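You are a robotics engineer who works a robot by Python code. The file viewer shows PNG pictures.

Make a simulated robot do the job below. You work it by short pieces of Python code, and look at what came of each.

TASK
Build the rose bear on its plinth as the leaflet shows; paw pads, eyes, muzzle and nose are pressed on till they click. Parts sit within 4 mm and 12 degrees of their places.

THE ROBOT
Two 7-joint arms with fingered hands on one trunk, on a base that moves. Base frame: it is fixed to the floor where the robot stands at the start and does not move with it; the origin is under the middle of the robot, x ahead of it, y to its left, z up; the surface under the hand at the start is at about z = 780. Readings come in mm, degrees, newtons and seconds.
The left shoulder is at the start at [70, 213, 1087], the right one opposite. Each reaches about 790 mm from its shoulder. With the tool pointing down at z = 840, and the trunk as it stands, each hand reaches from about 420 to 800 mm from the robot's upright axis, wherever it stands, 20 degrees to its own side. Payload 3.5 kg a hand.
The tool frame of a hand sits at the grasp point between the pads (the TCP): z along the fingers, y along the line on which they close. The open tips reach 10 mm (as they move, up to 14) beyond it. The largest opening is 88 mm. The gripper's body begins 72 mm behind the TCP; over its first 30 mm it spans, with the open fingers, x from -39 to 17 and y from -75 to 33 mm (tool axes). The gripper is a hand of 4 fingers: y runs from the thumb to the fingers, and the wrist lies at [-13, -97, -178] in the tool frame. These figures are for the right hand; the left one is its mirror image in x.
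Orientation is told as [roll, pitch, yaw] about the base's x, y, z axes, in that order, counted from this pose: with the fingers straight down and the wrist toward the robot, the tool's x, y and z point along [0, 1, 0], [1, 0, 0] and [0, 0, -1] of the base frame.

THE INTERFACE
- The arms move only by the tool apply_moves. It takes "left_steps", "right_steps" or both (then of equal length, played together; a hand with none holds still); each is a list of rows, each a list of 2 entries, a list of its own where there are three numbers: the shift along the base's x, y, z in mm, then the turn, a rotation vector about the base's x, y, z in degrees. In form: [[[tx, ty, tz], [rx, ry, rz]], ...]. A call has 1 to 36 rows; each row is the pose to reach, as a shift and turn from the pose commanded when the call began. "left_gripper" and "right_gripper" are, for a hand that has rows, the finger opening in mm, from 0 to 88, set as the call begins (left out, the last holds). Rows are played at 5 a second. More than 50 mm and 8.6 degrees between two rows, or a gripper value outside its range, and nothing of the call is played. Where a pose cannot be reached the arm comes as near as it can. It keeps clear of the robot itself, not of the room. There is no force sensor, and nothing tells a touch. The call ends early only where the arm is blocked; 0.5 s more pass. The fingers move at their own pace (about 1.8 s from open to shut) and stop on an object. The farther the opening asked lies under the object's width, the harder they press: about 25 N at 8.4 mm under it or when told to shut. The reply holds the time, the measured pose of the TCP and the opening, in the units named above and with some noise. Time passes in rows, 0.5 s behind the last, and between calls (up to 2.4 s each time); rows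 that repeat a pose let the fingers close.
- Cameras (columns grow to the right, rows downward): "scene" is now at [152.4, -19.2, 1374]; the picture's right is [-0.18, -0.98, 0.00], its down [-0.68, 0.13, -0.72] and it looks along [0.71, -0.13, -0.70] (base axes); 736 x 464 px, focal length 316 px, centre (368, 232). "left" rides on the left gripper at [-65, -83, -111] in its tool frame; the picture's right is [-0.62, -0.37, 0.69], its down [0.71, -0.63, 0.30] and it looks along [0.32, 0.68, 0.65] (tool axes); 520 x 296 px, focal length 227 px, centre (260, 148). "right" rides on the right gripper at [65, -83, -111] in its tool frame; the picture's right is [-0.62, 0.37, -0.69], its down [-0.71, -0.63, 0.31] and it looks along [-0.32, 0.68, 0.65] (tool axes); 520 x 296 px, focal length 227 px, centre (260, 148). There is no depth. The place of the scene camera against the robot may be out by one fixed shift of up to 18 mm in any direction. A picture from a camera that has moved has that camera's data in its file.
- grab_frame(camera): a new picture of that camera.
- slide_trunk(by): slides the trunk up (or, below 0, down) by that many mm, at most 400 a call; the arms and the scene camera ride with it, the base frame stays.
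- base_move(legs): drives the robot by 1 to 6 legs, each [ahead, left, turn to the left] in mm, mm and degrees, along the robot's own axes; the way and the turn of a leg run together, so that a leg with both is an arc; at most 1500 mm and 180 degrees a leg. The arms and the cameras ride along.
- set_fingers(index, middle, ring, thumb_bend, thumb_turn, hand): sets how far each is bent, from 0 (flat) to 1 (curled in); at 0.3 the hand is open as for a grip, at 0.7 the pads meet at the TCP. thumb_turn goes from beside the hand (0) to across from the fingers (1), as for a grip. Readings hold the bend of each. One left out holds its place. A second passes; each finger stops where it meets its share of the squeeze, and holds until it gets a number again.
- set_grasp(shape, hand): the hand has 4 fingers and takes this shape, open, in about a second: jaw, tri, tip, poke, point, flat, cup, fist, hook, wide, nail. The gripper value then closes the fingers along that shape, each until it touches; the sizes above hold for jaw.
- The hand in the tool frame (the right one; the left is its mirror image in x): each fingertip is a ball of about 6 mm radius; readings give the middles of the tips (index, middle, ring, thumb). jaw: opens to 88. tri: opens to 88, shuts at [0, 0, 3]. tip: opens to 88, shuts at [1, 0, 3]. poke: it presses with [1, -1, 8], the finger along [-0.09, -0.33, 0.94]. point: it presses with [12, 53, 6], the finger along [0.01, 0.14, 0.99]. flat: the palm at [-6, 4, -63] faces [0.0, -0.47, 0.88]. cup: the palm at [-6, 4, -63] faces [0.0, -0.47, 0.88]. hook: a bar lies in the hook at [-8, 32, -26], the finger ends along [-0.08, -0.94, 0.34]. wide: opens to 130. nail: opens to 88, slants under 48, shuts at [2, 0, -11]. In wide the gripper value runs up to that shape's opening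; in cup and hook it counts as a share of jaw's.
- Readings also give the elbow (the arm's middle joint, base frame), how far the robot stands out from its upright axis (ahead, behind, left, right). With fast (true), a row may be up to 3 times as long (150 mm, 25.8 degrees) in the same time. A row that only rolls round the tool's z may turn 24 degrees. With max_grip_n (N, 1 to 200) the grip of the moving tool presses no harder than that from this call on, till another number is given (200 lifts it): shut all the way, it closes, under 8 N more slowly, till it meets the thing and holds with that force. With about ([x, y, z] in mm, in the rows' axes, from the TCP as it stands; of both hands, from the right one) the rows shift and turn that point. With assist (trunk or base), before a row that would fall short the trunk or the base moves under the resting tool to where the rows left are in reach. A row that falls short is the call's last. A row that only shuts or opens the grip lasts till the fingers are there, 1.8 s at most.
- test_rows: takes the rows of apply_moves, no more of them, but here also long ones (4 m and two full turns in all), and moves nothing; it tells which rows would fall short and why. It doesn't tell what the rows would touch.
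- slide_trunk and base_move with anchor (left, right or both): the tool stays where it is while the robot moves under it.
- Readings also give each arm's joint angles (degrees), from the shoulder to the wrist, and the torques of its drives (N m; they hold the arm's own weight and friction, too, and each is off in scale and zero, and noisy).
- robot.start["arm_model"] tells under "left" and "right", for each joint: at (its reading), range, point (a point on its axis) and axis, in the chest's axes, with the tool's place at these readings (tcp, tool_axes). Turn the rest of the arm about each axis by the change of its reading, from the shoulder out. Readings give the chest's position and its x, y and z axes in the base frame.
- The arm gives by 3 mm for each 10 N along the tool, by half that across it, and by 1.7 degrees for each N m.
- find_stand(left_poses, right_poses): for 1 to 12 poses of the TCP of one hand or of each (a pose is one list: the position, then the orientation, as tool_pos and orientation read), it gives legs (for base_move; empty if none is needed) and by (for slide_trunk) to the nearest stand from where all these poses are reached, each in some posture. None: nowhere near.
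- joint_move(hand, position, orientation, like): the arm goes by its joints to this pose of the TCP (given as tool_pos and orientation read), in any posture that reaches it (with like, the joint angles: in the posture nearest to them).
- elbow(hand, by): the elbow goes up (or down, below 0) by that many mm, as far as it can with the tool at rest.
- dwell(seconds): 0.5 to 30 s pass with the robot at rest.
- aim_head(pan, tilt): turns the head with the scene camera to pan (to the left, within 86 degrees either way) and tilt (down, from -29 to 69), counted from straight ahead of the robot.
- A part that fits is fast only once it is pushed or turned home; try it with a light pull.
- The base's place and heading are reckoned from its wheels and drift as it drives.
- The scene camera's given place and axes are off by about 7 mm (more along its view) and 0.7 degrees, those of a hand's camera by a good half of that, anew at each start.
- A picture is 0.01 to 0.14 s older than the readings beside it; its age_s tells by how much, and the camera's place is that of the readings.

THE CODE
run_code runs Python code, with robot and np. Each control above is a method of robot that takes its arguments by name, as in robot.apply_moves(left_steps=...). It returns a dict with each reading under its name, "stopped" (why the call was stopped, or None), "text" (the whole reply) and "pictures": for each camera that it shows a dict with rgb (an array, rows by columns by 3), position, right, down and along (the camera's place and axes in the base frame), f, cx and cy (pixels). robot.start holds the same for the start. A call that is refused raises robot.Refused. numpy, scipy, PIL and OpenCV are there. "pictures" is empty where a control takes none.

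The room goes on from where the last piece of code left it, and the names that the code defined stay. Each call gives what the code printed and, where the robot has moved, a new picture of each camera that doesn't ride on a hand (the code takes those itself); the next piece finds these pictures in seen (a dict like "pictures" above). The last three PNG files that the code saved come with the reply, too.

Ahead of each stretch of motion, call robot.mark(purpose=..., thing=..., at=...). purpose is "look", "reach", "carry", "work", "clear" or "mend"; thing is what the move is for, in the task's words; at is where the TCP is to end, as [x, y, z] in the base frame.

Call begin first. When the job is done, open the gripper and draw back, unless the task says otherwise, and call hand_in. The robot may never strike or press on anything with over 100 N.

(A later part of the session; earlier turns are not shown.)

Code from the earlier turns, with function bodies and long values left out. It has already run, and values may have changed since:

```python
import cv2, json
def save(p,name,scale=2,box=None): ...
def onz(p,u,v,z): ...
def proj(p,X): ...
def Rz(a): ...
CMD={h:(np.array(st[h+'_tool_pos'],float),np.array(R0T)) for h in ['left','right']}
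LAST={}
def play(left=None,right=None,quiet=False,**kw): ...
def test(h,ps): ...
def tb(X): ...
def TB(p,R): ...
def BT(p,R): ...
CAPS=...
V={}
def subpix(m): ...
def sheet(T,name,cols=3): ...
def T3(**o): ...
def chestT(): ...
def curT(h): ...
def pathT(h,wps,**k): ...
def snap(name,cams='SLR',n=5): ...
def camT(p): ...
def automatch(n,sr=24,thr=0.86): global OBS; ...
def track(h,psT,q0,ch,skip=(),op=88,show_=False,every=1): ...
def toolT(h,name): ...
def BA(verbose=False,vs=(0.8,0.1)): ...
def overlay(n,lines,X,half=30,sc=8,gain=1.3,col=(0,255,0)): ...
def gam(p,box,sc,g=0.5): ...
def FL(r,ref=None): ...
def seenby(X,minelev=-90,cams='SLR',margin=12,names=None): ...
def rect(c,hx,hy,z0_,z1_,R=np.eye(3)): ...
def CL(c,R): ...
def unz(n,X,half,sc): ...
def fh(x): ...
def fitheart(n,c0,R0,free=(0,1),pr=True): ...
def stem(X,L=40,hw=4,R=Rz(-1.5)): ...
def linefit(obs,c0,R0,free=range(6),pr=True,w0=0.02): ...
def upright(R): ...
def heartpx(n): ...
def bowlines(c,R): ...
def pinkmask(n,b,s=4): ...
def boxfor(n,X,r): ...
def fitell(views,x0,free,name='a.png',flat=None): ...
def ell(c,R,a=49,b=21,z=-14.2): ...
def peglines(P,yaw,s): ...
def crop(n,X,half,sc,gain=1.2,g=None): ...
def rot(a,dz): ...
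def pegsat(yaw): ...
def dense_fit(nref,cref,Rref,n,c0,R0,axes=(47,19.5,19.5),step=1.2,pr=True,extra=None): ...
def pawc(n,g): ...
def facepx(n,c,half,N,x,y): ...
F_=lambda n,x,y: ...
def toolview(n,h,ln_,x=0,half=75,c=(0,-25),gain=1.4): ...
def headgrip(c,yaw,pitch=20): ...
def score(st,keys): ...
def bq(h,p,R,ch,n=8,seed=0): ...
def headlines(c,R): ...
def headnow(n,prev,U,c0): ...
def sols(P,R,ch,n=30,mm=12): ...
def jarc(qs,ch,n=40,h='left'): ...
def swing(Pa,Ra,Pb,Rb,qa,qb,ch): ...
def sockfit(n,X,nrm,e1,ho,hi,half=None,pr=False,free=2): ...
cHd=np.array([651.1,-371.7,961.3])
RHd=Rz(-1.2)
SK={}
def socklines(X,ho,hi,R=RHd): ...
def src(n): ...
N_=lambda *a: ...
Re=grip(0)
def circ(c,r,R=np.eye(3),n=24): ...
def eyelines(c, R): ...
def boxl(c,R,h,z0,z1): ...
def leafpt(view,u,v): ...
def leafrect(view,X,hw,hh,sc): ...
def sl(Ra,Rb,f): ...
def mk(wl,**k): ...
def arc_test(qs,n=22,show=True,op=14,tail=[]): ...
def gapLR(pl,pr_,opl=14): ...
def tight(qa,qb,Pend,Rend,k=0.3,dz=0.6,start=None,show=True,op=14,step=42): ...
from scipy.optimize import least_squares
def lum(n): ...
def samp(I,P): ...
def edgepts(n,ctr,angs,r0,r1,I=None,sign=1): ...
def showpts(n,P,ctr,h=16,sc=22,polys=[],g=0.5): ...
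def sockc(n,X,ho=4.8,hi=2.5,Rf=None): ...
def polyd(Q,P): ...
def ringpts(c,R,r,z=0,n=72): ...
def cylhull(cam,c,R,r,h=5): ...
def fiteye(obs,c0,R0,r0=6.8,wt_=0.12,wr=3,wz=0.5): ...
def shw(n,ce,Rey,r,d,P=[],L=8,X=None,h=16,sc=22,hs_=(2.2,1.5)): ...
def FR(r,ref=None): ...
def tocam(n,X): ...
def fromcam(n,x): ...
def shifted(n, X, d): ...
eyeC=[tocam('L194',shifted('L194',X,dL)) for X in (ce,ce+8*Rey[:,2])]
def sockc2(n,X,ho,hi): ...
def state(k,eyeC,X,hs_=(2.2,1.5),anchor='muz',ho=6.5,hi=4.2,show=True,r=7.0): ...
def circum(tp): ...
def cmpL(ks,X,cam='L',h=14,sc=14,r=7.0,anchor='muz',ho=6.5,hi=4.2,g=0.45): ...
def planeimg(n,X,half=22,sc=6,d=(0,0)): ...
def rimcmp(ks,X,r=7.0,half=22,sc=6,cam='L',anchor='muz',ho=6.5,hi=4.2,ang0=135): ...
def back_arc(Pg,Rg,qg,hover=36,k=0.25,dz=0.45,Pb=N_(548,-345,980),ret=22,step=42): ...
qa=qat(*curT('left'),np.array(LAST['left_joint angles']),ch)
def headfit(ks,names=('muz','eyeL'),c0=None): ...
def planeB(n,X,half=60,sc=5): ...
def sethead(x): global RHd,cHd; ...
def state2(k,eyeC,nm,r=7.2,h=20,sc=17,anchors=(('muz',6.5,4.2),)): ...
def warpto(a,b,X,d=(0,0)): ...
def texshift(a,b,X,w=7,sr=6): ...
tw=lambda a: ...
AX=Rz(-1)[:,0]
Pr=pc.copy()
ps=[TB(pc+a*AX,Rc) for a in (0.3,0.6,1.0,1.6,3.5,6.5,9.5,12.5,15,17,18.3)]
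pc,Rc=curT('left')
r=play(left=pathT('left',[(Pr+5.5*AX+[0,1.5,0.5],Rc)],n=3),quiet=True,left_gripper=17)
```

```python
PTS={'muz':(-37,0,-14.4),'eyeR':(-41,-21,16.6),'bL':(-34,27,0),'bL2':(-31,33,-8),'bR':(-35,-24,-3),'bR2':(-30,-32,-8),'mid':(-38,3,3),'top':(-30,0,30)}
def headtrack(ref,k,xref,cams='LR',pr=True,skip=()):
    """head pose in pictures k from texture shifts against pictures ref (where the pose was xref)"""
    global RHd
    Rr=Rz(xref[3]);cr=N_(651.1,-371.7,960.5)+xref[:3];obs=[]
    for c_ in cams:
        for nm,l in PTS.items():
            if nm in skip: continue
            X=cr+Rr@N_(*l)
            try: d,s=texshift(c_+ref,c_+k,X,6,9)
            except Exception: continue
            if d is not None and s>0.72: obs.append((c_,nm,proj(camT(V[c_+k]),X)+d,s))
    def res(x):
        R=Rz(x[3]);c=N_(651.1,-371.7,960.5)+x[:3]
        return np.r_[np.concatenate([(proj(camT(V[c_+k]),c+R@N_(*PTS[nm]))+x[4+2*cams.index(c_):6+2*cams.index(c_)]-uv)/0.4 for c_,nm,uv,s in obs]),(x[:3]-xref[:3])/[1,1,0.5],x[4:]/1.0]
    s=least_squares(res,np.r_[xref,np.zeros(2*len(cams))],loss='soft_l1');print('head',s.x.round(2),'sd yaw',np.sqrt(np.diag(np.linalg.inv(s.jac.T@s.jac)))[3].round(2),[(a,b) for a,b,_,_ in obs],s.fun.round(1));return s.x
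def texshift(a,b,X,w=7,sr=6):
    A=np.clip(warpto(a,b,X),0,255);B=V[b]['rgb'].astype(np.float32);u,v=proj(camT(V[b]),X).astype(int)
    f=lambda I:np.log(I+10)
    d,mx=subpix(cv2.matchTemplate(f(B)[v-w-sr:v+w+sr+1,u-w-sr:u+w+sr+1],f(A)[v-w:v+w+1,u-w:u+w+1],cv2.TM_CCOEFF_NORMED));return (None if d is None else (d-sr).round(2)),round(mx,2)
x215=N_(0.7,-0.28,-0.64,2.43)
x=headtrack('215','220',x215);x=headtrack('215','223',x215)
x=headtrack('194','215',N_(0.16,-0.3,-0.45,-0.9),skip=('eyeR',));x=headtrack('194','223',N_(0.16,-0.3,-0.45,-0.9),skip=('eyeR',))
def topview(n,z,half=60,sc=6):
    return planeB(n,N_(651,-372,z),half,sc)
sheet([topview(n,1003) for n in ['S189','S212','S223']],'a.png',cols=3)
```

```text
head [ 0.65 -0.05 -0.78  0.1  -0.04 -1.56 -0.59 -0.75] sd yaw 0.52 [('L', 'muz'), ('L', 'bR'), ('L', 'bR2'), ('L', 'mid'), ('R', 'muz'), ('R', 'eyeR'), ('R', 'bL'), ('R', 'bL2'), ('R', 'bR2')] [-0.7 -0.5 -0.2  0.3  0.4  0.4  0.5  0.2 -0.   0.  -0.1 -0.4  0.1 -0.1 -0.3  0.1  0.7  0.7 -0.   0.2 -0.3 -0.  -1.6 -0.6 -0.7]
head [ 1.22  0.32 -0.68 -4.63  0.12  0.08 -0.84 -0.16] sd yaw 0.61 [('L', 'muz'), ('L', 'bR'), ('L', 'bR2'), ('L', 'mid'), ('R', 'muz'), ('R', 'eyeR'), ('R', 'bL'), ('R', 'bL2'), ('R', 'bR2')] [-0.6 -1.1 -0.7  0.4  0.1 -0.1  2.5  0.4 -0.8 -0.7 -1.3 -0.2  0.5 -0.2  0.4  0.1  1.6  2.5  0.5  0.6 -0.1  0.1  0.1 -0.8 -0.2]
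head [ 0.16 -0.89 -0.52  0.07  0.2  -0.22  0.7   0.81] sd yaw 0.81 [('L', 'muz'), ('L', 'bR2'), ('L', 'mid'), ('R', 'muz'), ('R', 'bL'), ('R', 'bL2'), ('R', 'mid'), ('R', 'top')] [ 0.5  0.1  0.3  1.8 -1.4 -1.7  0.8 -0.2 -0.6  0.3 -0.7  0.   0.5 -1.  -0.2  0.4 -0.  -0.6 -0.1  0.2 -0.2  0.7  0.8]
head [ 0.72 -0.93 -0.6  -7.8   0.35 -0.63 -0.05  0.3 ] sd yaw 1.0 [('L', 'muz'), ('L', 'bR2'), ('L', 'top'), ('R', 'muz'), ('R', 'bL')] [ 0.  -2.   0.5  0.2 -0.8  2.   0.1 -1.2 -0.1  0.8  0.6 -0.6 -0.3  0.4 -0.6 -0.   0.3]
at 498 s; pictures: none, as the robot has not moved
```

```python
sethead(N_(1.0,-0.3,-0.65,-6.0))
E=state('223',eyeC,SK['eyeL'],show=False)
sheet(cmpL(['223'],SK['eyeL'],h=18,sc=19)+cmpL(['223'],SK['eyeL'],'R',h=18,sc=19),'c.png',cols=2)
sheet([topview(n,1003) for n in ['S189','S212','S223']],'d.png',cols=3)
```

```text
anchor [ 0.4 -0.2] 0.92 [-0.5  0.5] 0.92
back-sock [-9.69 -2.56 -0.53] tip [-1.71 -2.38 -0.64]
at 498 s; pictures: c.png
```

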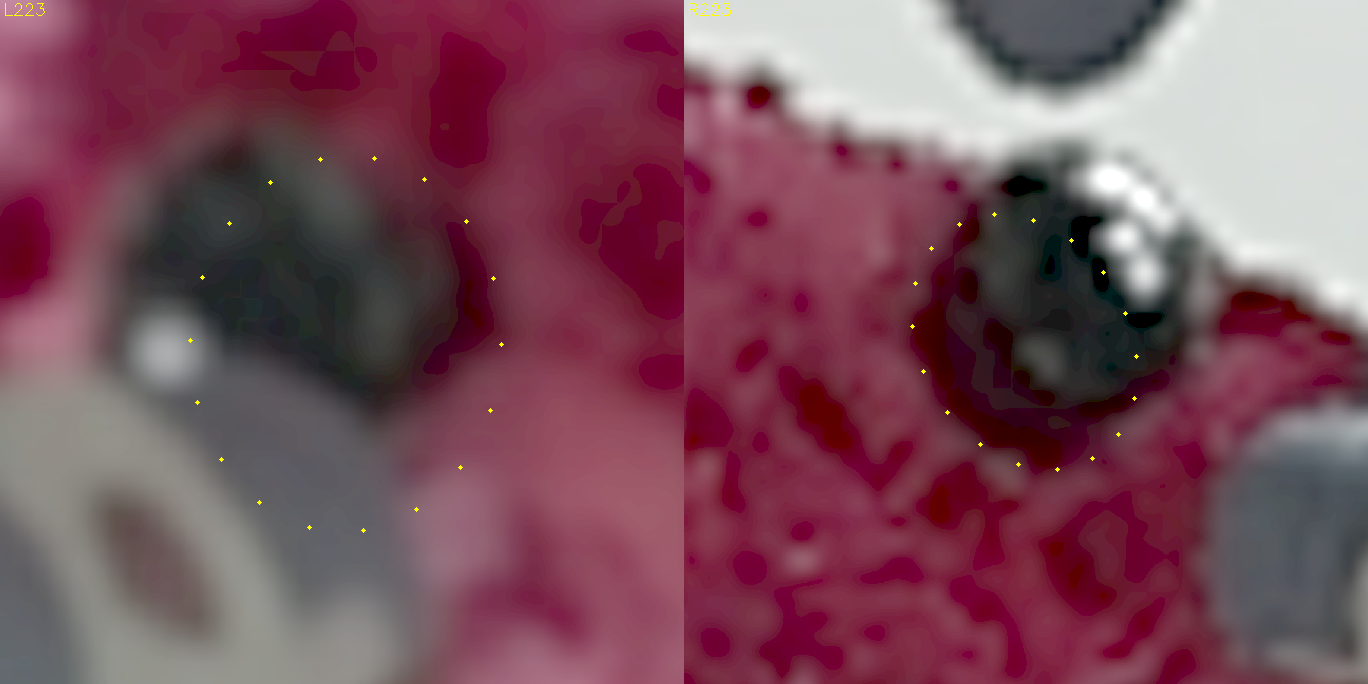

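```python
pc,Rc=curT('left');AX=Rz(-5)[:,0];Pq=pc+[10.4,2.9,0.4]
r=play(left=pathT('left',[(pc+[4,2.9,0.4],Rc),(Pq,Rc)],n=3),quiet=True)
r=play(left=pathT('left',[(Pq+0.1*AX,Rc)],n=1)*3,quiet=True,left_gripper=0,max_grip_n=3);print(r['left_fingertips'],r['time_s'])
snap('224','LR',7)
E=state('224',eyeC,SK['eyeL'],show=False)
tqL0=np.array(r['left_joint torques'])
r=play(left=pathT('left',[(Pq-3.2*AX,Rc)],n=4),quiet=True);FL(r);print(r['left_fingertips'],r['time_s'])
snap('225','LR',7)
E=state('225',eyeC,SK['eyeL'],show=False)
sheet(rimcmp(['223','220','224','225'],SK['eyeL'],ang0=95),'b.png',cols=4)
ks=['220','223','224','225']
sheet(cmpL(ks,SK['eyeL'])+cmpL(ks,SK['eyeL'],'R'),'a.png',cols=4)
```

```text
[[-7.3, 10.1, 2.8], [7.1, 8.4, 2.9], [20.5, -5.8, -49.7], [0.1, -12.8, 2.1]] 500.1
anchor [1.1 1.1] 0.964 [ 0.1 -0.9] 0.823
back-sock [-0.06 -0.71 -0.25] tip [ 7.91 -0.56 -0.39]
   F [-6.   1.2  1.9]
[[-7.3, 10.1, 2.8], [7.2, 7.7, 4.6], [20.7, -5.2, -50.9], [0.1, -12.8, 2.1]] 501.3
anchor [ 0.8 -2. ] 0.963 [-0.1 -0.3] 0.874
back-sock [-1.64 -0.02 -0.2 ] tip [ 6.35  0.18 -0.3 ]
L223 texture shift mm [0. 0.] rim [6.3 7.1 7.3 6.9 7.1] 7.1
L220 texture shift mm [ 1.83 -0.83] rim [6.6 6.5 6.5 6.4 6.3] 6.55
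L224 texture shift mm [0. 0.] rim [5.8 6.8 7.2 7.1 7. ] 7.05
L225 texture shift mm [0.   0.17] rim [6.2 6.7 6.9 6.8 6.9] 6.85
at 501 s; pictures: scene, b.png, a.png
```

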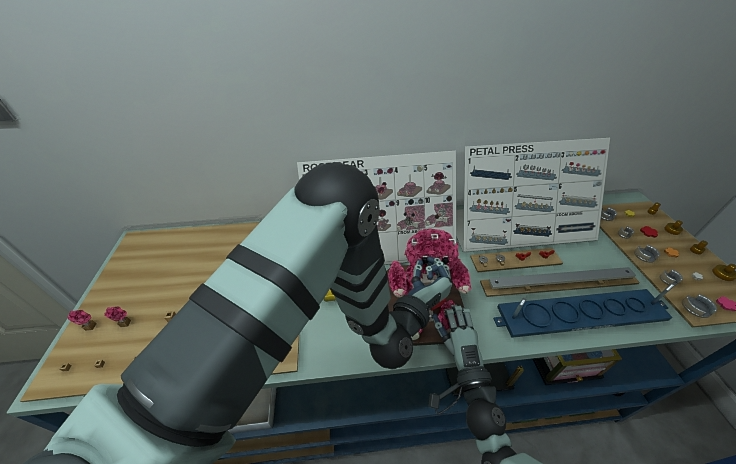

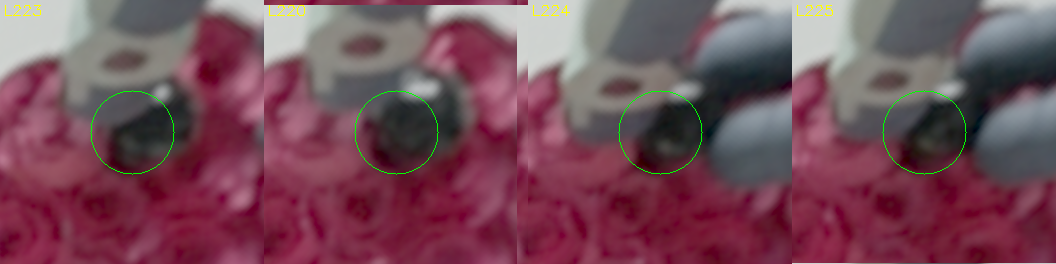

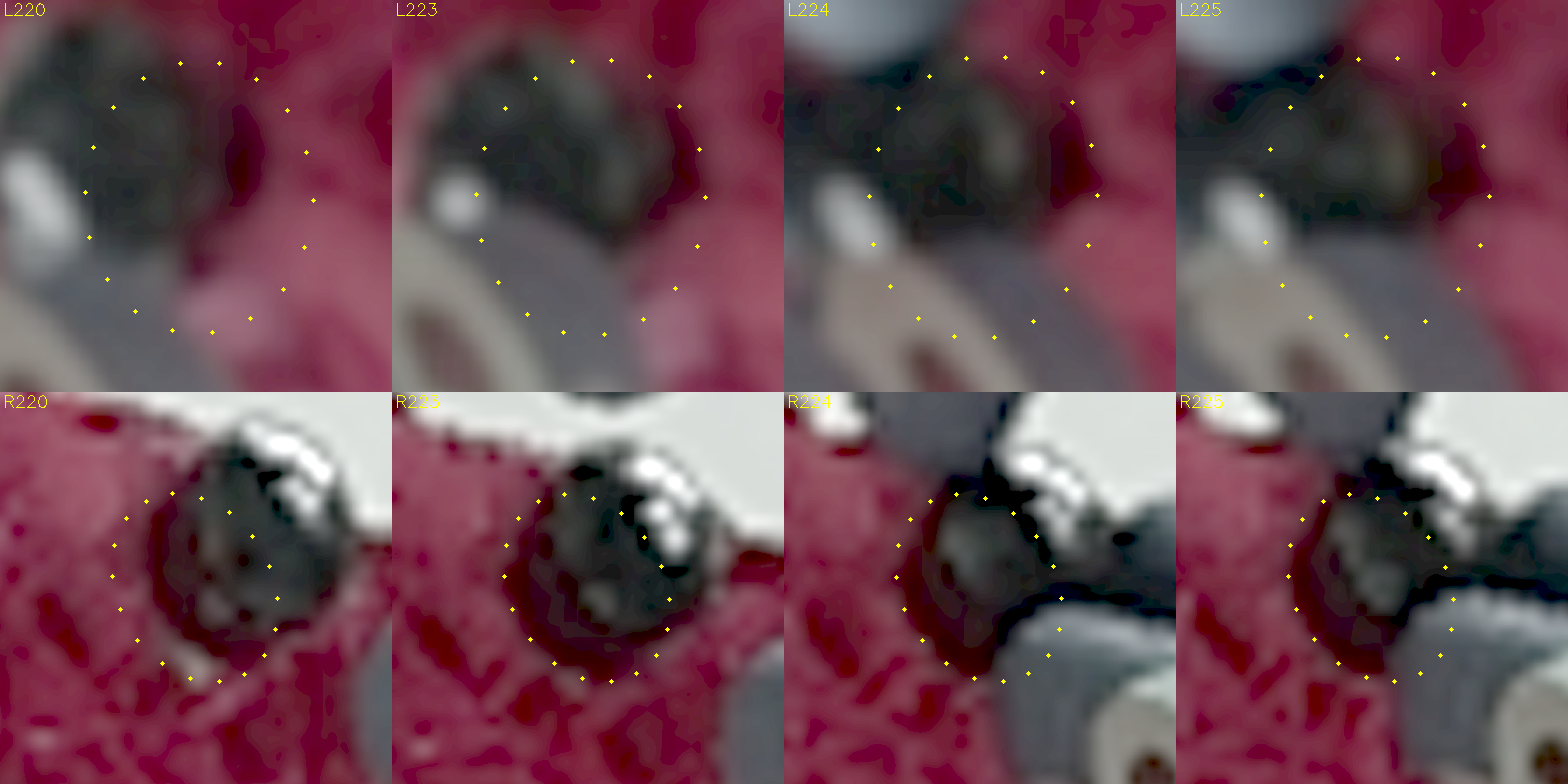

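```python
CAPS['eyeL']=(SK['eyeL']-[4,0,0],SK['eyeL']-[3,0,0],7)
for nm,X in [('muz',N_(549.8,150.8,808)),('nose',N_(550.6,71,806))]:
    L=seenby(X)[:16];print(nm,L)
def crop(n,X,mm,px=380,g=0.7):
    cam=camT(V[n]);u,v=proj(cam,X);h=cam['f']*mm/((X-cam['position'])@cam['along'])
    t=cv2.resize(gam(V[n],(u-h,v-h,u+h,v+h),px/2/h,g),(px,px));cv2.putText(t,n,(3,15),0,0.55,(255,255,0),1);return t
X=N_(549.8,150.8,808);sheet([crop(n[0],X,32) for n in seenby(X)[:12]],'a.png',cols=4)
X=N_(550.6,71,806);sheet([crop(n[0],X,22) for n in seenby(X)[:12]],'b.png',cols=4)
```

```text
muz [('L191', 143, 54, -12), ('L190', 144, 54, -11), ('L192', 169, 61, -11), ('L193', 169, 61, -11), ('L214', 180, 51, -41), ('L189', 181, 61, -12), ('L148', 260, 43, -100), ('L147', 261, 43, -101), ('L146', 296, 50, -100), ('L149', 296, 50, -101), ('L17', 318, 43, -116), ('L0', 395, 59, 23), ('R1', 426, 28, 59), ('S6', 663, 56, 45), ('S89', 685, 50, 31), ('S93', 685, 50, 31)]
nose [('L147', 323, 34, -97), ('L148', 323, 34, -97), ('L149', 352, 41, -97), ('L146', 353, 40, -97), ('L17', 376, 36, -109), ('L0', 389, 62, 0), ('R38', 611, 11, 86), ('R42', 613, 11, 86), ('R43', 613, 11, 86), ('R44', 613, 11, 86), ('R45', 613, 11, 86), ('R46', 613, 11, 86), ('R47', 613, 11, 86), ('S6', 638, 60, 35), ('R36', 649, 22, 86), ('S5', 661, 57, 46)]
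at 501 s; pictures: a.png, b.png
```

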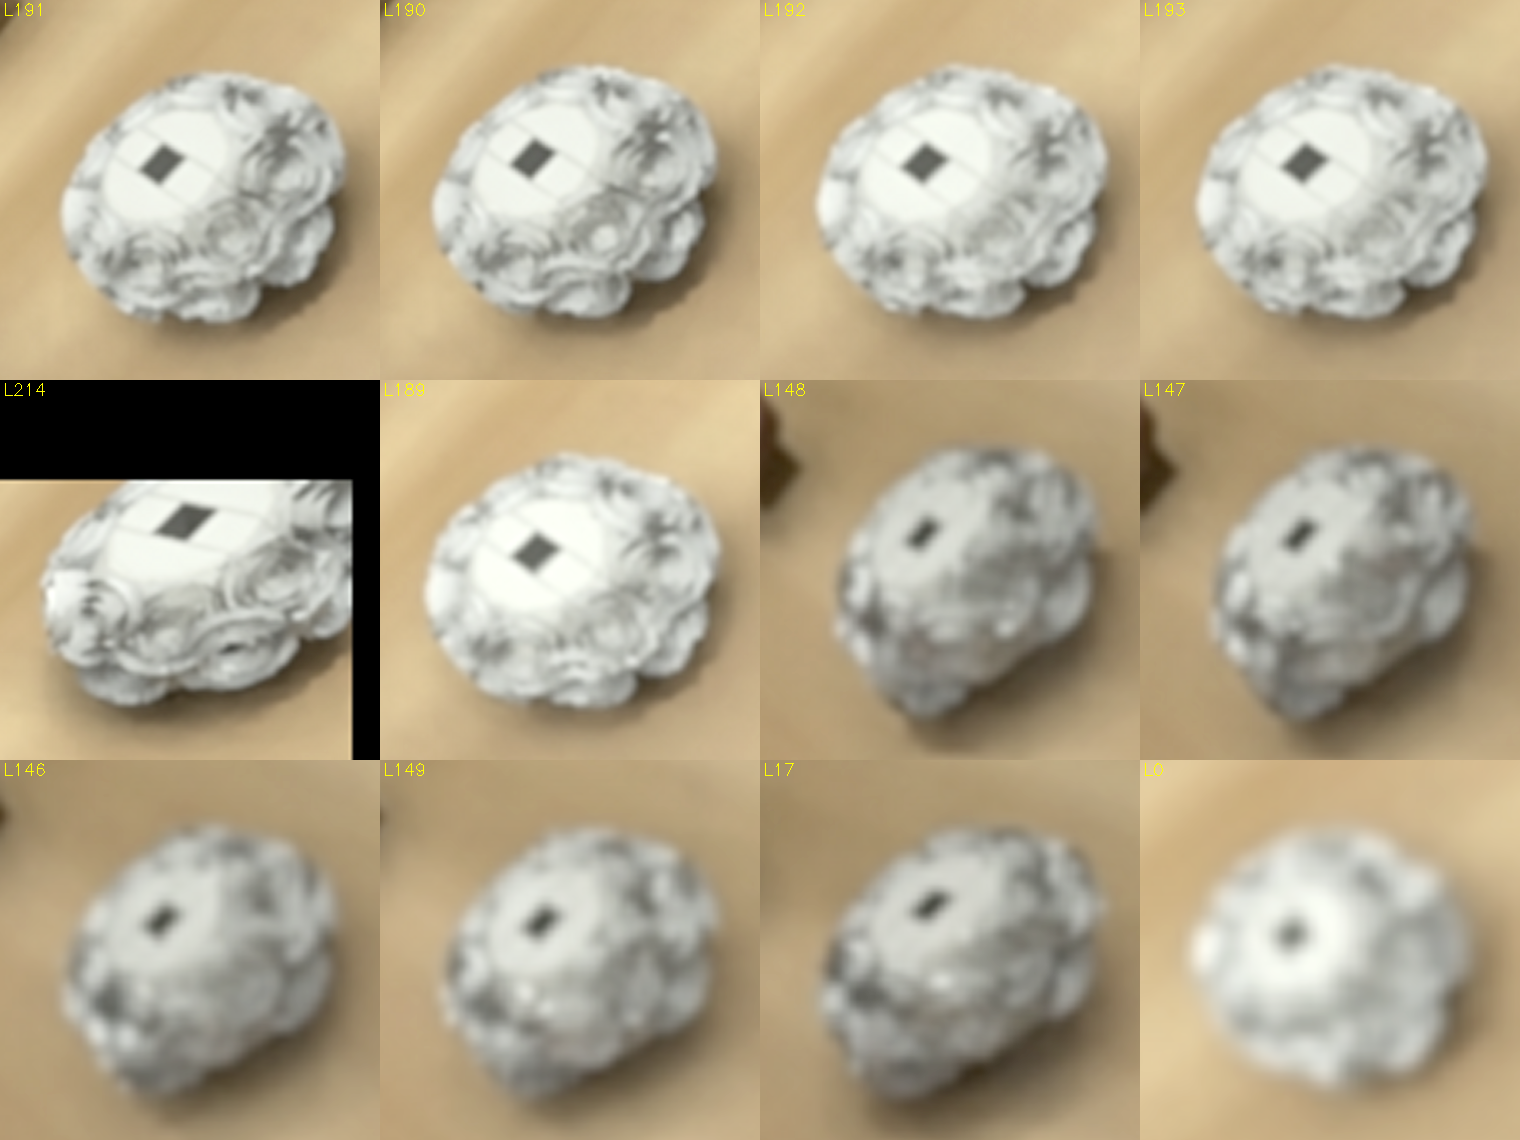

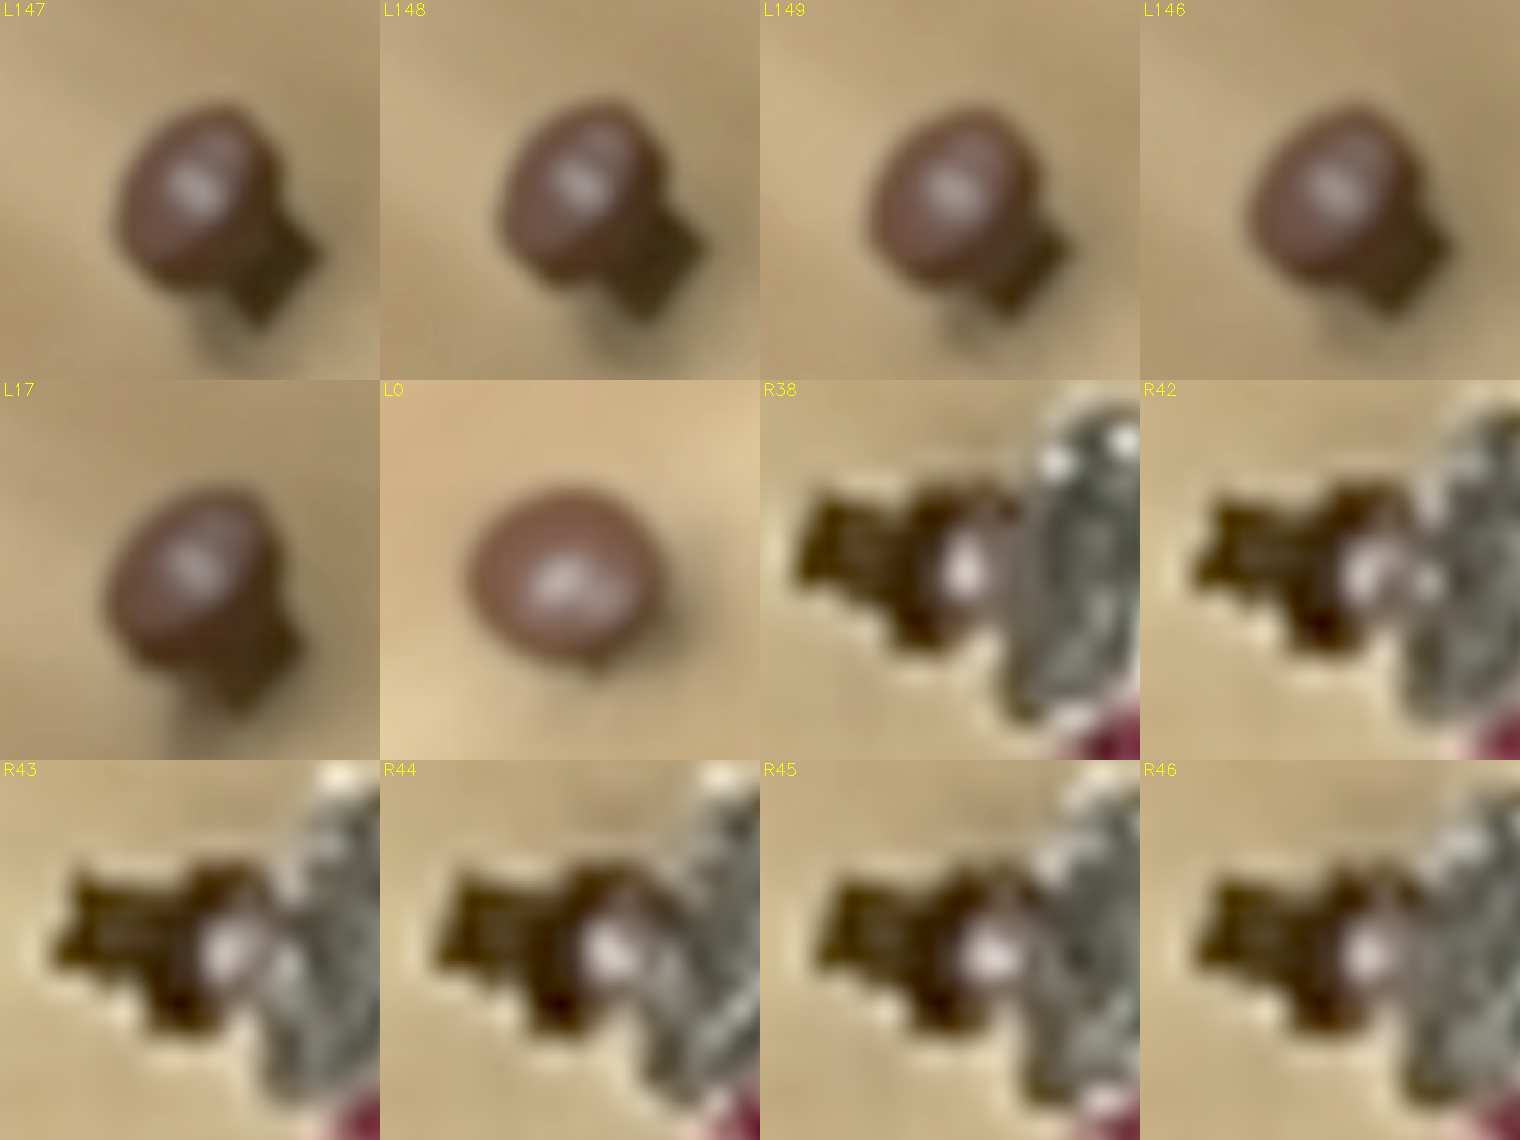

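```python
X=N_(549.8,150.8,808)
def uncrop(n,X,mm,px=380):
    cam=camT(V[n]);u,v=proj(cam,X);h=cam['f']*mm/((X-cam['position'])@cam['along']);return lambda x,y:(u-h+x/px*2*h,v-h+y/px*2*h)
ob={'L191':(161,163),'L190':(533-380,158),'L192':(925-760,163),'L193':(1305-1140,163),'L214':(186,522-380),'L189':(535-380,552-380),'L148':(923-760,534-380),'L147':(1300-1140,535-380),'L146':(161,921-760),'L17':(930-760,905-760),'L0':(1292-1140,934-760)}
Hm,e_=T3(**{n:uncrop(n,X,32)(*uv) for n,uv in ob.items()});print(Hm,np.round(e_,1))
c0=N_(Hm[0],Hm[1],0)
lines=circ(c0+[0,0,Hm[2]],10)+circ(c0+[0,0,Hm[2]-6],19)+circ(c0+[0,0,Hm[2]-20],20)+rect(c0,2.5,2.5,Hm[2],Hm[2]+0.01)+rect(c0,7.5,7.5,789.5,789.6)
T=[]
for n in ['L191','L193','L148','L17','R1','L0']:
    cam=camT(V[n]);h=cam['f']*34/((X-cam['position'])@cam['along']);T.append(cv2.resize(overlay(n,lines,X,half=h,sc=250/h,gain=1.2),(500,500)))
sheet(T,'a.png',cols=3)
```

```text
[550.02 151.59 819.49] [[-0.9 -0.8]
 [ 1.5  1. ]
 [-0.8  0.7]
 [-0.8  0.7]
 [-2.8  1.8]
 [ 2.  -1.5]
 [-0.7 -0. ]
 [-0.2 -0.2]
 [ 0.3 -0.2]
 [ 0.3 -0. ]
 [ 0.2 -0. ]]
at 501 s; pictures: a.png
```

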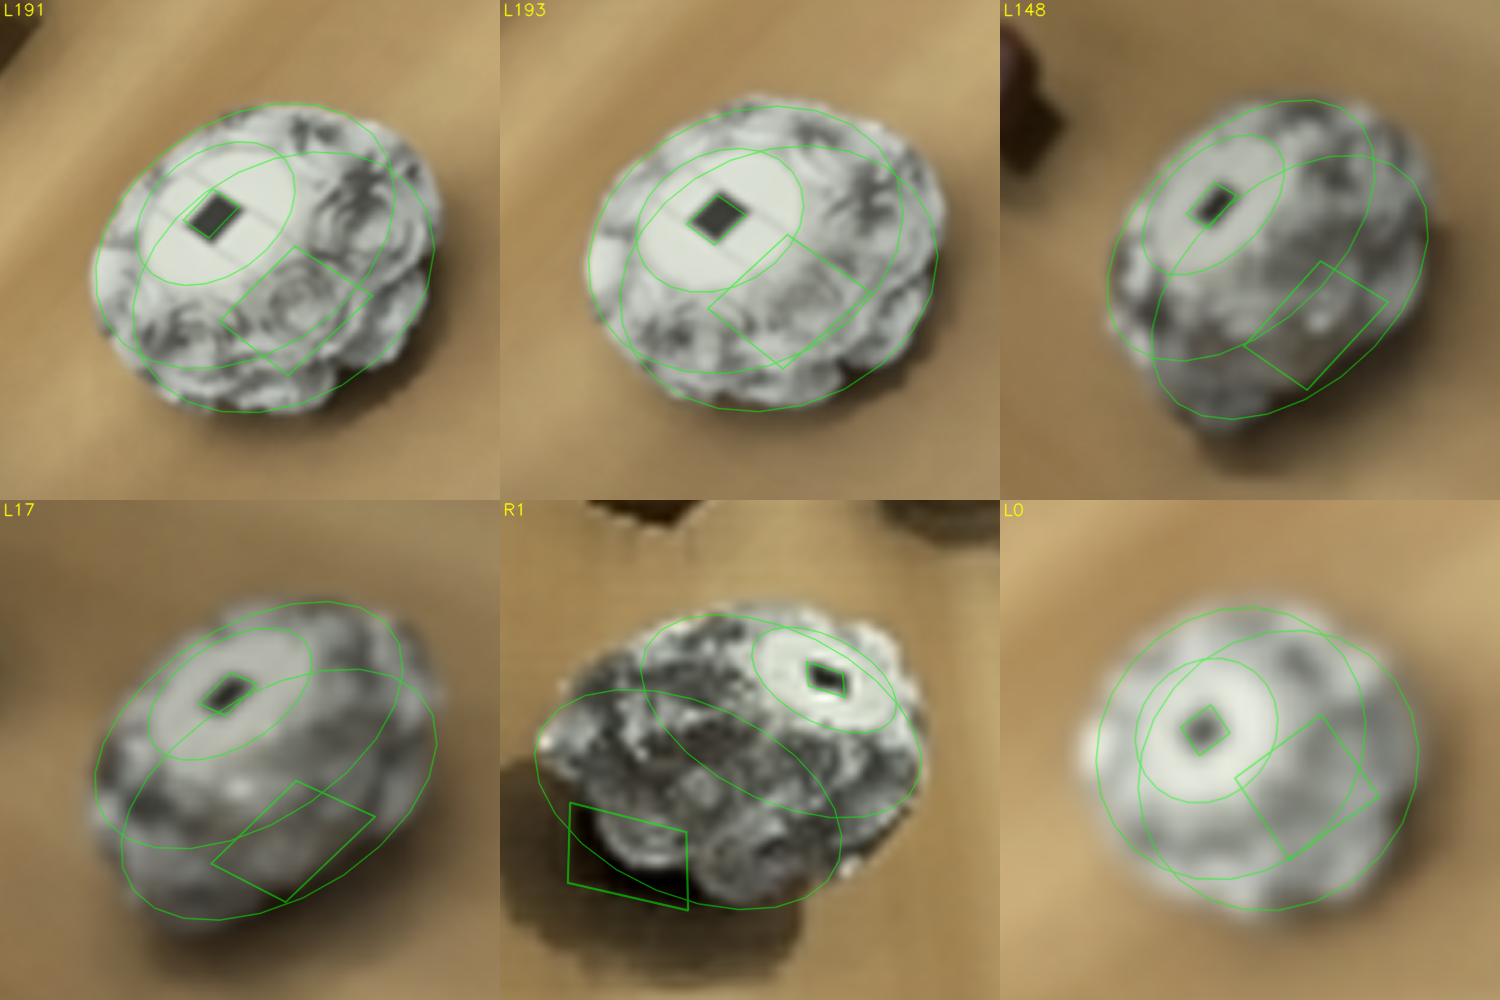

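```python
Gm=N_(551.6,151.6,811.5)
AX=Rz(-4)[:,0]
ps,qa=back_arc(Gm,Re,qa,hover=40,Pb=N_(540,-318,980),ret=24)
t=test('left',ps);print(len(ps),t.split('\n')[0])
q,m=track('left',[BT(*p) for p in ps],LAST['left_joint angles'],chestT(),op=56,show_=True,every=2);print(m)
```

```text
27 every row is in reach
0 [ 599. -346.  976.] [ 111.   -4.   12.  114.  -25.   92. -125.] 0.0 [('head', -6), ('eyeR', 2)] [('padL', 149)] 163
2 [ 583. -345.  976.] [ 110.    0.   21.  116.   -5.   95. -114.] 0.0 [('head', 10), ('eyeR', 14)] [('padL', 158)] 171
4 [ 557. -306.  977.] [ 109.    7.   27.  125.    8.  102. -108.] 0.0 [('eyeL', 39), ('head', 39)] [('table', 180)] 143
6 [ 593. -241.  967.] [ 113.   16.   21.  129.    7.   96. -102.] 0.0 [('armL', 49), ('head', 50)] [('table', 183)] 167
8 [ 625. -167.  955.] [119.  23.  11. 132.   6.  88. -90.] 0.0 [('armL', 77), ('head', 93)] [('table', 189)] 198
10 [641. -93. 941.] [125.  22.  -4. 133.   4.  80. -72.] 0.0 [('tray', 120), ('table', 126)] [('table', 197)] 213
12 [643. -25. 927.] [121.   6. -28. 133. -21.  73. -57.] 0.0 [('tray', 120), ('table', 127)] [('front', 200)] 188
14 [635.  32. 910.] [123.  20. -38. 131. -44.  63. -72.] 0.1 [('front', 99), ('crown', 106)] [('front', 191)] 216
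16 [618.  79. 893.] [133.  37. -41. 129. -37.  53. -71.] 0.0 [('front', 74), ('muz', 77)] [('front', 189)] 238
18 [595. 115. 877.] [132.  39. -49. 127. -41.  44. -60.] 0.0 [('muz', 43), ('crown', 46)] [('muz', 180)] 242
20 [568. 140. 860.] [131.  42. -55. 125. -46.  37. -49.] 0.0 [('muz', 26), ('front', 38)] [('muz', 176)] 247
22 [552. 152. 852.] [131.  45. -58. 123. -47.  32. -44.] 0.0 [('muz', 27), ('front', 38)] [('muz', 175)] 250
24 [552. 152. 829.] [128.  49. -53. 121. -45.  34. -44.] 0.0 [('muz', 11), ('front', 21)] [('muz', 154)] 256
26 [552. 152. 812.] [125.  52. -49. 118. -44.  35. -45.] 0.0 [('muz', 5), ('front', 13)] [('muz', 139)] 259
[ -0.  11.  -6. 139. 143.]
at 501 s; pictures: scene
```

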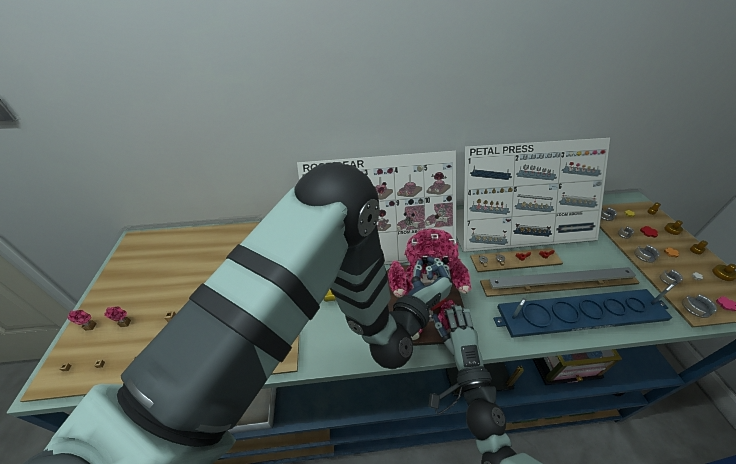

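```python
robot.mark(purpose='clear',thing='eye',at=tb(BT(*ps[2])[0]).round().tolist())
r=play(left=[CMD['left']]+ps[:3],quiet=True,left_gripper=18)
robot.mark(purpose='reach',thing='muzzle',at=tb(Gm).round().tolist())
r=play(left=ps[3:],left_gripper=58);FR(r)
snap('226','SLR',7)
pt,Rt=toolT('left','L226');print(pt,r['left_fingertips'])
c0=N_(550,151.5,0)
def muzlines(c,R): # c: hole centre on the top, R z: stem direction
    return circ(c,10,R)+circ(c+6*R[:,2],19,R)+circ(c+17*R[:,2],20,R)+boxl(c,R,2.5,0,0.01)
sheet([overlay('L226',muzlines(c0+[0,0,819.5],Re),c0+[0,0,808],half=60,sc=8,gain=1.2)],'a.png',cols=1)
save(V['R226'],'b.png',scale=2)
```

```text
left pos [564.2  85.4 811.3] rpy [0.0, -0.1, -6.6] err [ 0.85 -0.34 -0.2 ] [-0.01 -0.1   0.2 ] open 56.1 
  q [131.8, 55.6, -49.9, 118.9, -39.0, 33.8, -47.7] elb [476.0, 92.4, 1273.0] tq [5.36, -8.58, -1.12, 0.27, -0.71, 0.19, 0.12]
  t 509.4 chest [38.4, -156.0, 1187.9] base [39.6, -160.2, -37.8]
   FR [ -0.   -1.3 -25.1] [-0.51 -0.3   0.62 -0.29 -0.27 -0.04 -0.3 ]
[553.44 150.37 811.47] [[-7.3, 33.5, 3.7], [6.6, 35.0, 2.8], [21.0, -6.0, -47.5], [-0.3, -36.4, 2.0]]
at 509 s; pictures: scene, a.png, b.png
```

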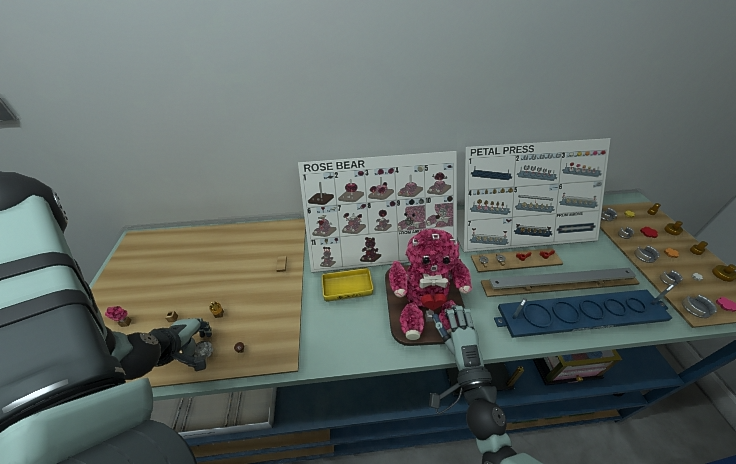

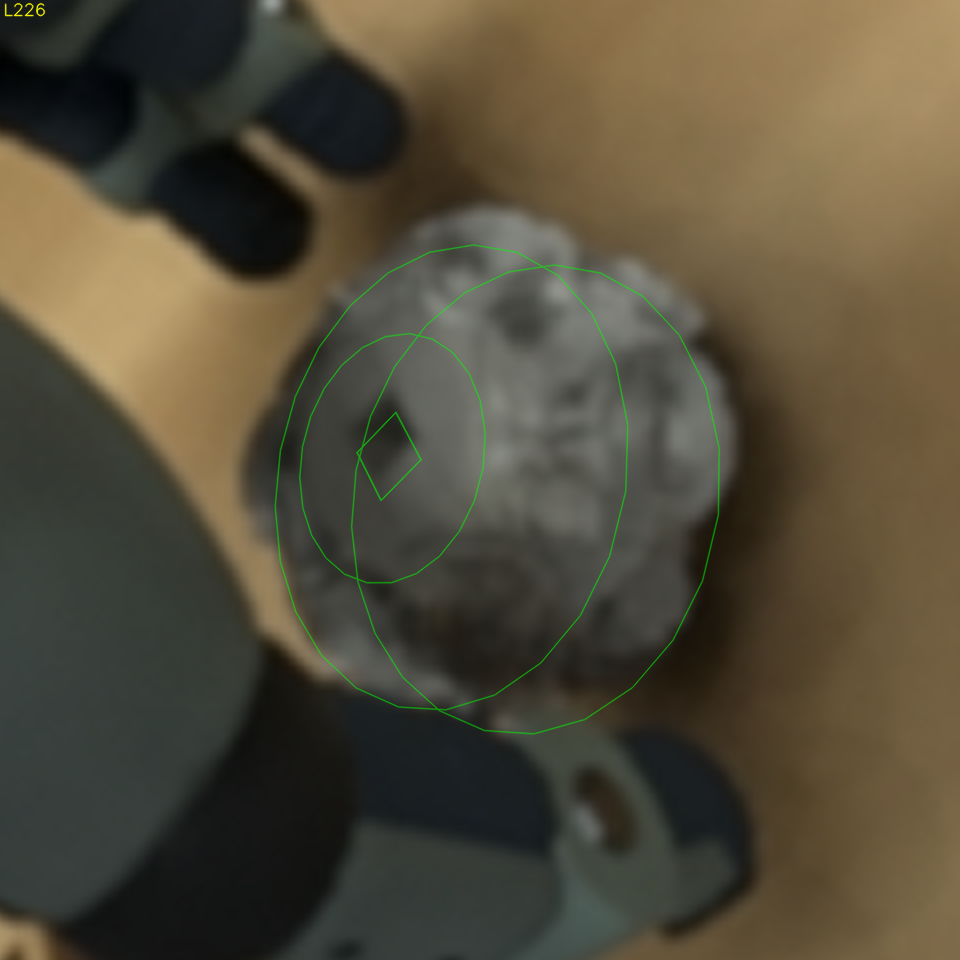

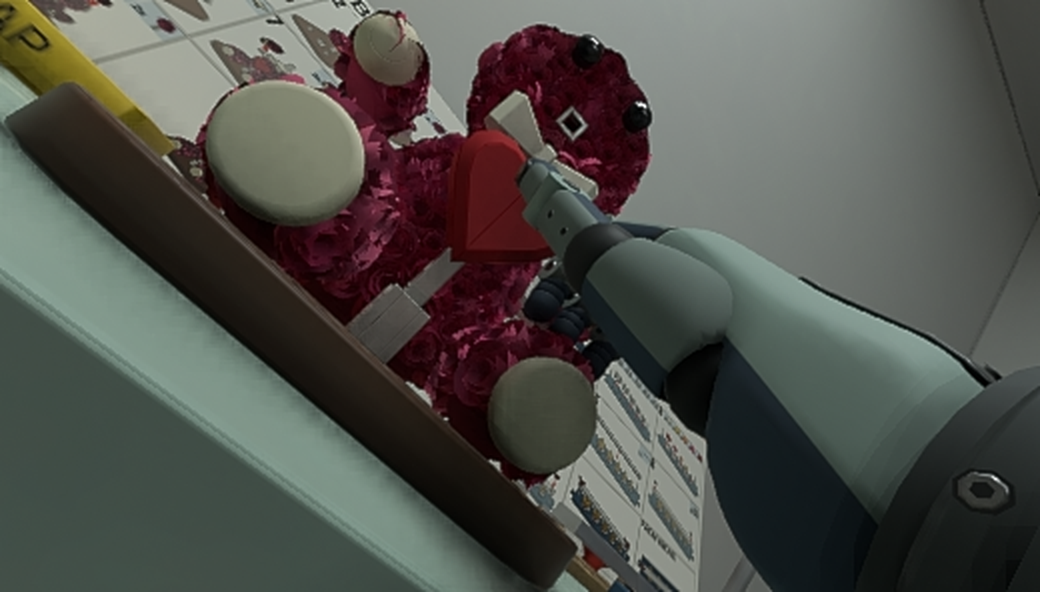

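```python
X=onz(camT(V['L226']),*unz('L226',c0+[0,0,808],60,8)(382,432),819.5);off=X-pt;print(X,off)
Gm=curT('left')[0]+[off[0]+1.3,off[1],0];print(Gm)
r=play(left=pathT('left',[(Gm,Re)],n=1)*5,left_gripper=0,max_grip_n=12,quiet=True)
print(r['left_fingertips'],circum(r['left_fingertips']),r['time_s'])
snap('227','L',7)
sheet([showpts(n,[],proj(camT(V['L227']),X-[0,0,10]),55,7,g=0.6) for n in['L226','L227']],'a.png',cols=2)
```

```text
[552.14 151.01 819.5 ] [-1.31  0.64  8.03]
[551.59 152.24 811.5 ]
[[-8.3, 21.2, 2.9], [6.9, 21.1, 2.3], [21.1, -6.2, -53.4], [-0.3, -25.4, 1.7]] (array([-0.85, -1.51]), np.float64(23.89874361933573)) 511.7
at 512 s; pictures: scene, a.png
```

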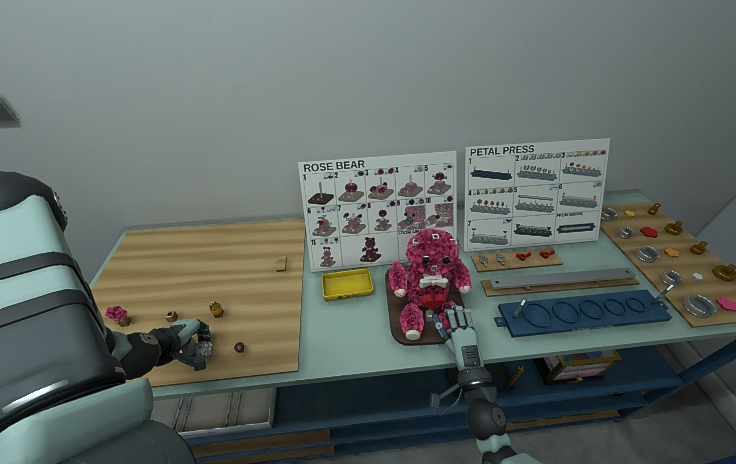

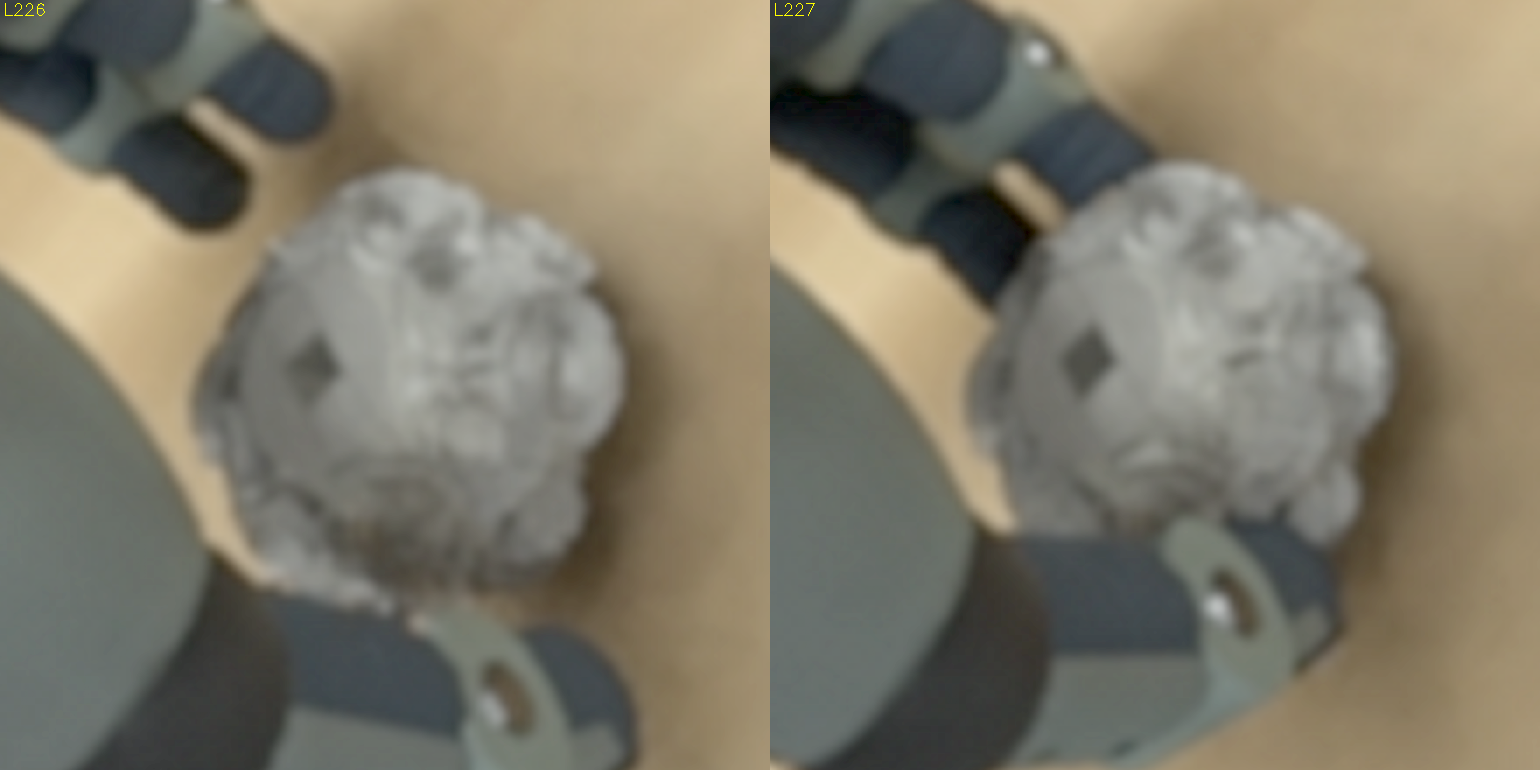

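```python
robot.mark(purpose='carry',thing='muzzle',at=tb(N_(575,-368,946)).round().tolist())
r=play(left=pathT('left',[(Gm+[-0.3,0,30],Re)],n=5),quiet=True)
print(r['left_fingertips'],circum(r['left_fingertips']),r['time_s'])
snap('228','SL',11)
cM=proj(camT(V['L227']),X-[0,0,10])
sheet([showpts(n,[],cM,55,7,g=0.6) for n in['L227','L228']],'a.png',cols=2)
```

```text
[[-8.3, 21.2, 2.9], [6.9, 21.1, 2.3], [21.9, -3.5, -54.9], [-0.3, -25.4, 1.7]] (array([-0.85, -1.51]), np.float64(23.89874361933573)) 513.1
at 513 s; pictures: scene, a.png
```

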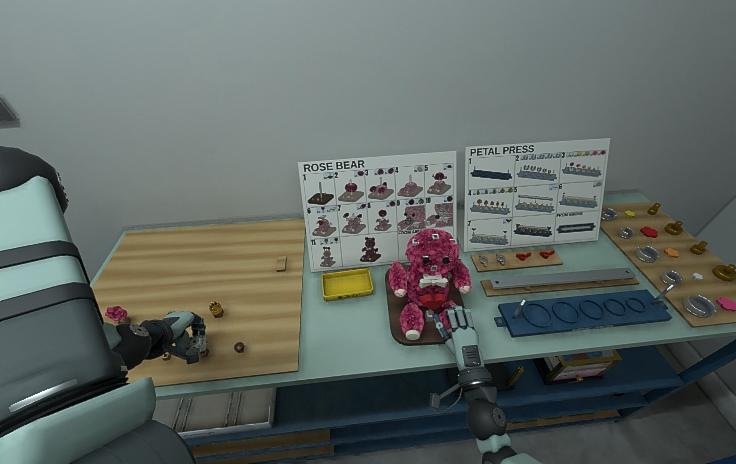

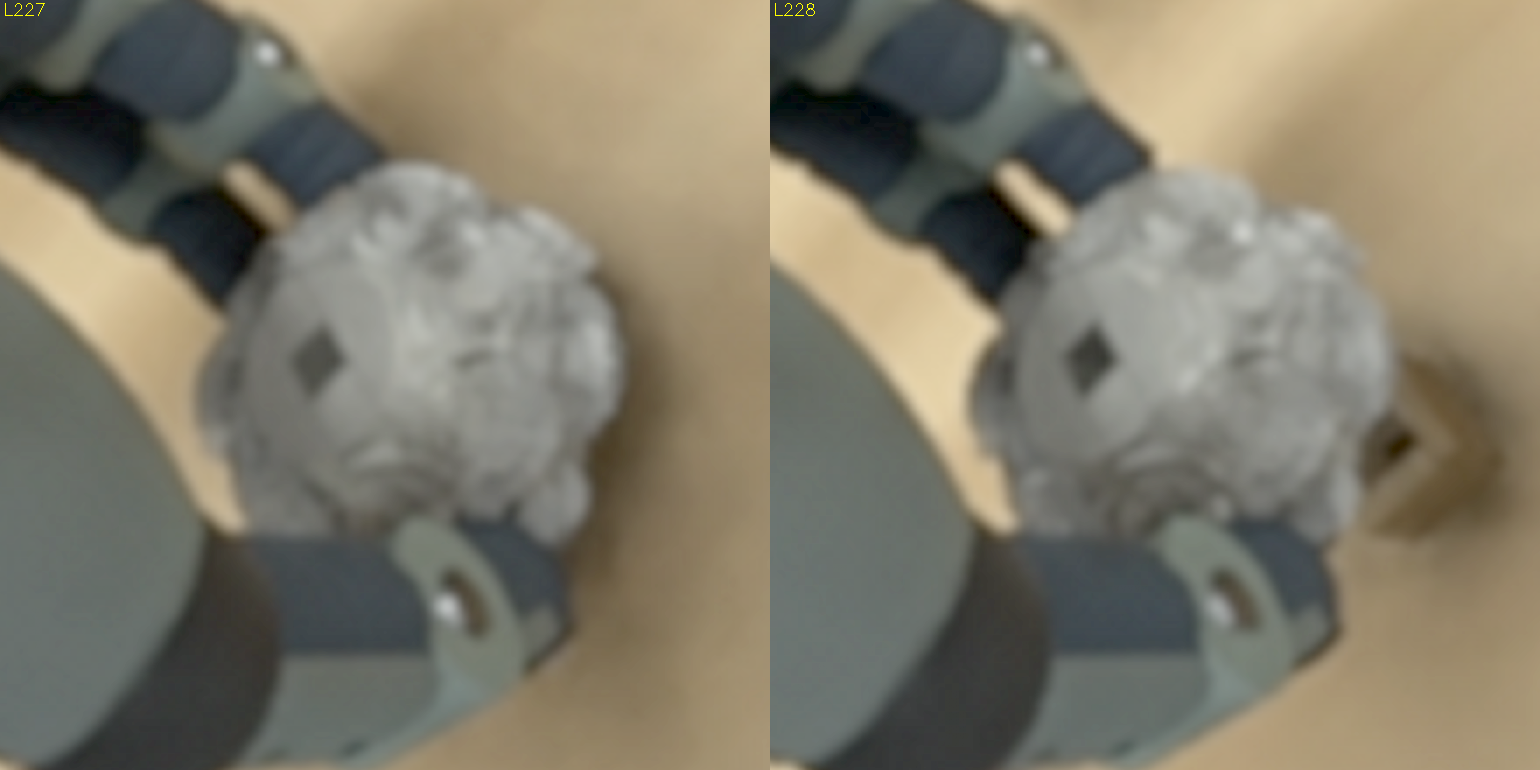

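```python
def whiteness(n):
    I=V[n]['rgb'].astype(float);return (I[...,2]+6)/(I[...,0]+6)
def hole_px(n,uv):
    I=lum(n);u,v=int(uv[0]),int(uv[1]);W_=I[v-7:v+8,u-7:u+8];yy,xx=np.mgrid[v-7:v+8,u-7:u+8]+0.5
    edge=np.ones((15,15),bool);edge[2:-2,2:-2]=False
    A=np.c_[xx[edge],yy[edge],np.ones(edge.sum())];co=np.linalg.lstsq(A,W_[edge],rcond=None)[0];D=np.clip(1-W_/(co[0]*xx+co[1]*yy+co[2]),0,None);D=np.clip(D/ (0.7*D.max()),0,1);D[D<0.25]=0
    return N_((D*xx).sum()/D.sum(),(D*yy).sum()/D.sum())
o0=cM-55
h6=hole_px('L226',o0+N_(312,370)/7);h8=hole_px('L228',o0+N_(320,358)/7);h7=hole_px('L227',o0+N_(318,360)/7);print(h6,h7,h8)
angs=np.r_[np.arange(-95,50,4),np.arange(165,205,4)]
s6=edgepts('L226',cM+[3,0],angs,20,38,I=whiteness('L226'),sign=-1);s8=edgepts('L228',cM+[3,0],angs,20,38,I=whiteness('L228'),sign=-1)
sheet([showpts('L226',np.vstack([s6,h6]),cM,42,9,g=0.6),showpts('L228',np.vstack([s8,h8]),cM,42,9,g=0.6)],'a.png',cols=2)
pt8,Rt8=toolT('left','L228')
lines=rect(N_(552,151.2,0),7.5,7.5,789.5,802)+rect(N_(552,151.2,0),4.2,4.2,802,802.01)
sheet([overlay('L228',lines,N_(552,151.2,797),half=25,sc=14,gain=1.8),overlay('S228',lines,N_(552,151.2,805),half=25,sc=14,gain=1.4)],'b.png',cols=2);print(pt8)
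```

```text
[268.18 187.73] [268.7  186.56] [269.14 186.28]
[549.98 151.82 841.96]
at 513 s; pictures: a.png, b.png
```

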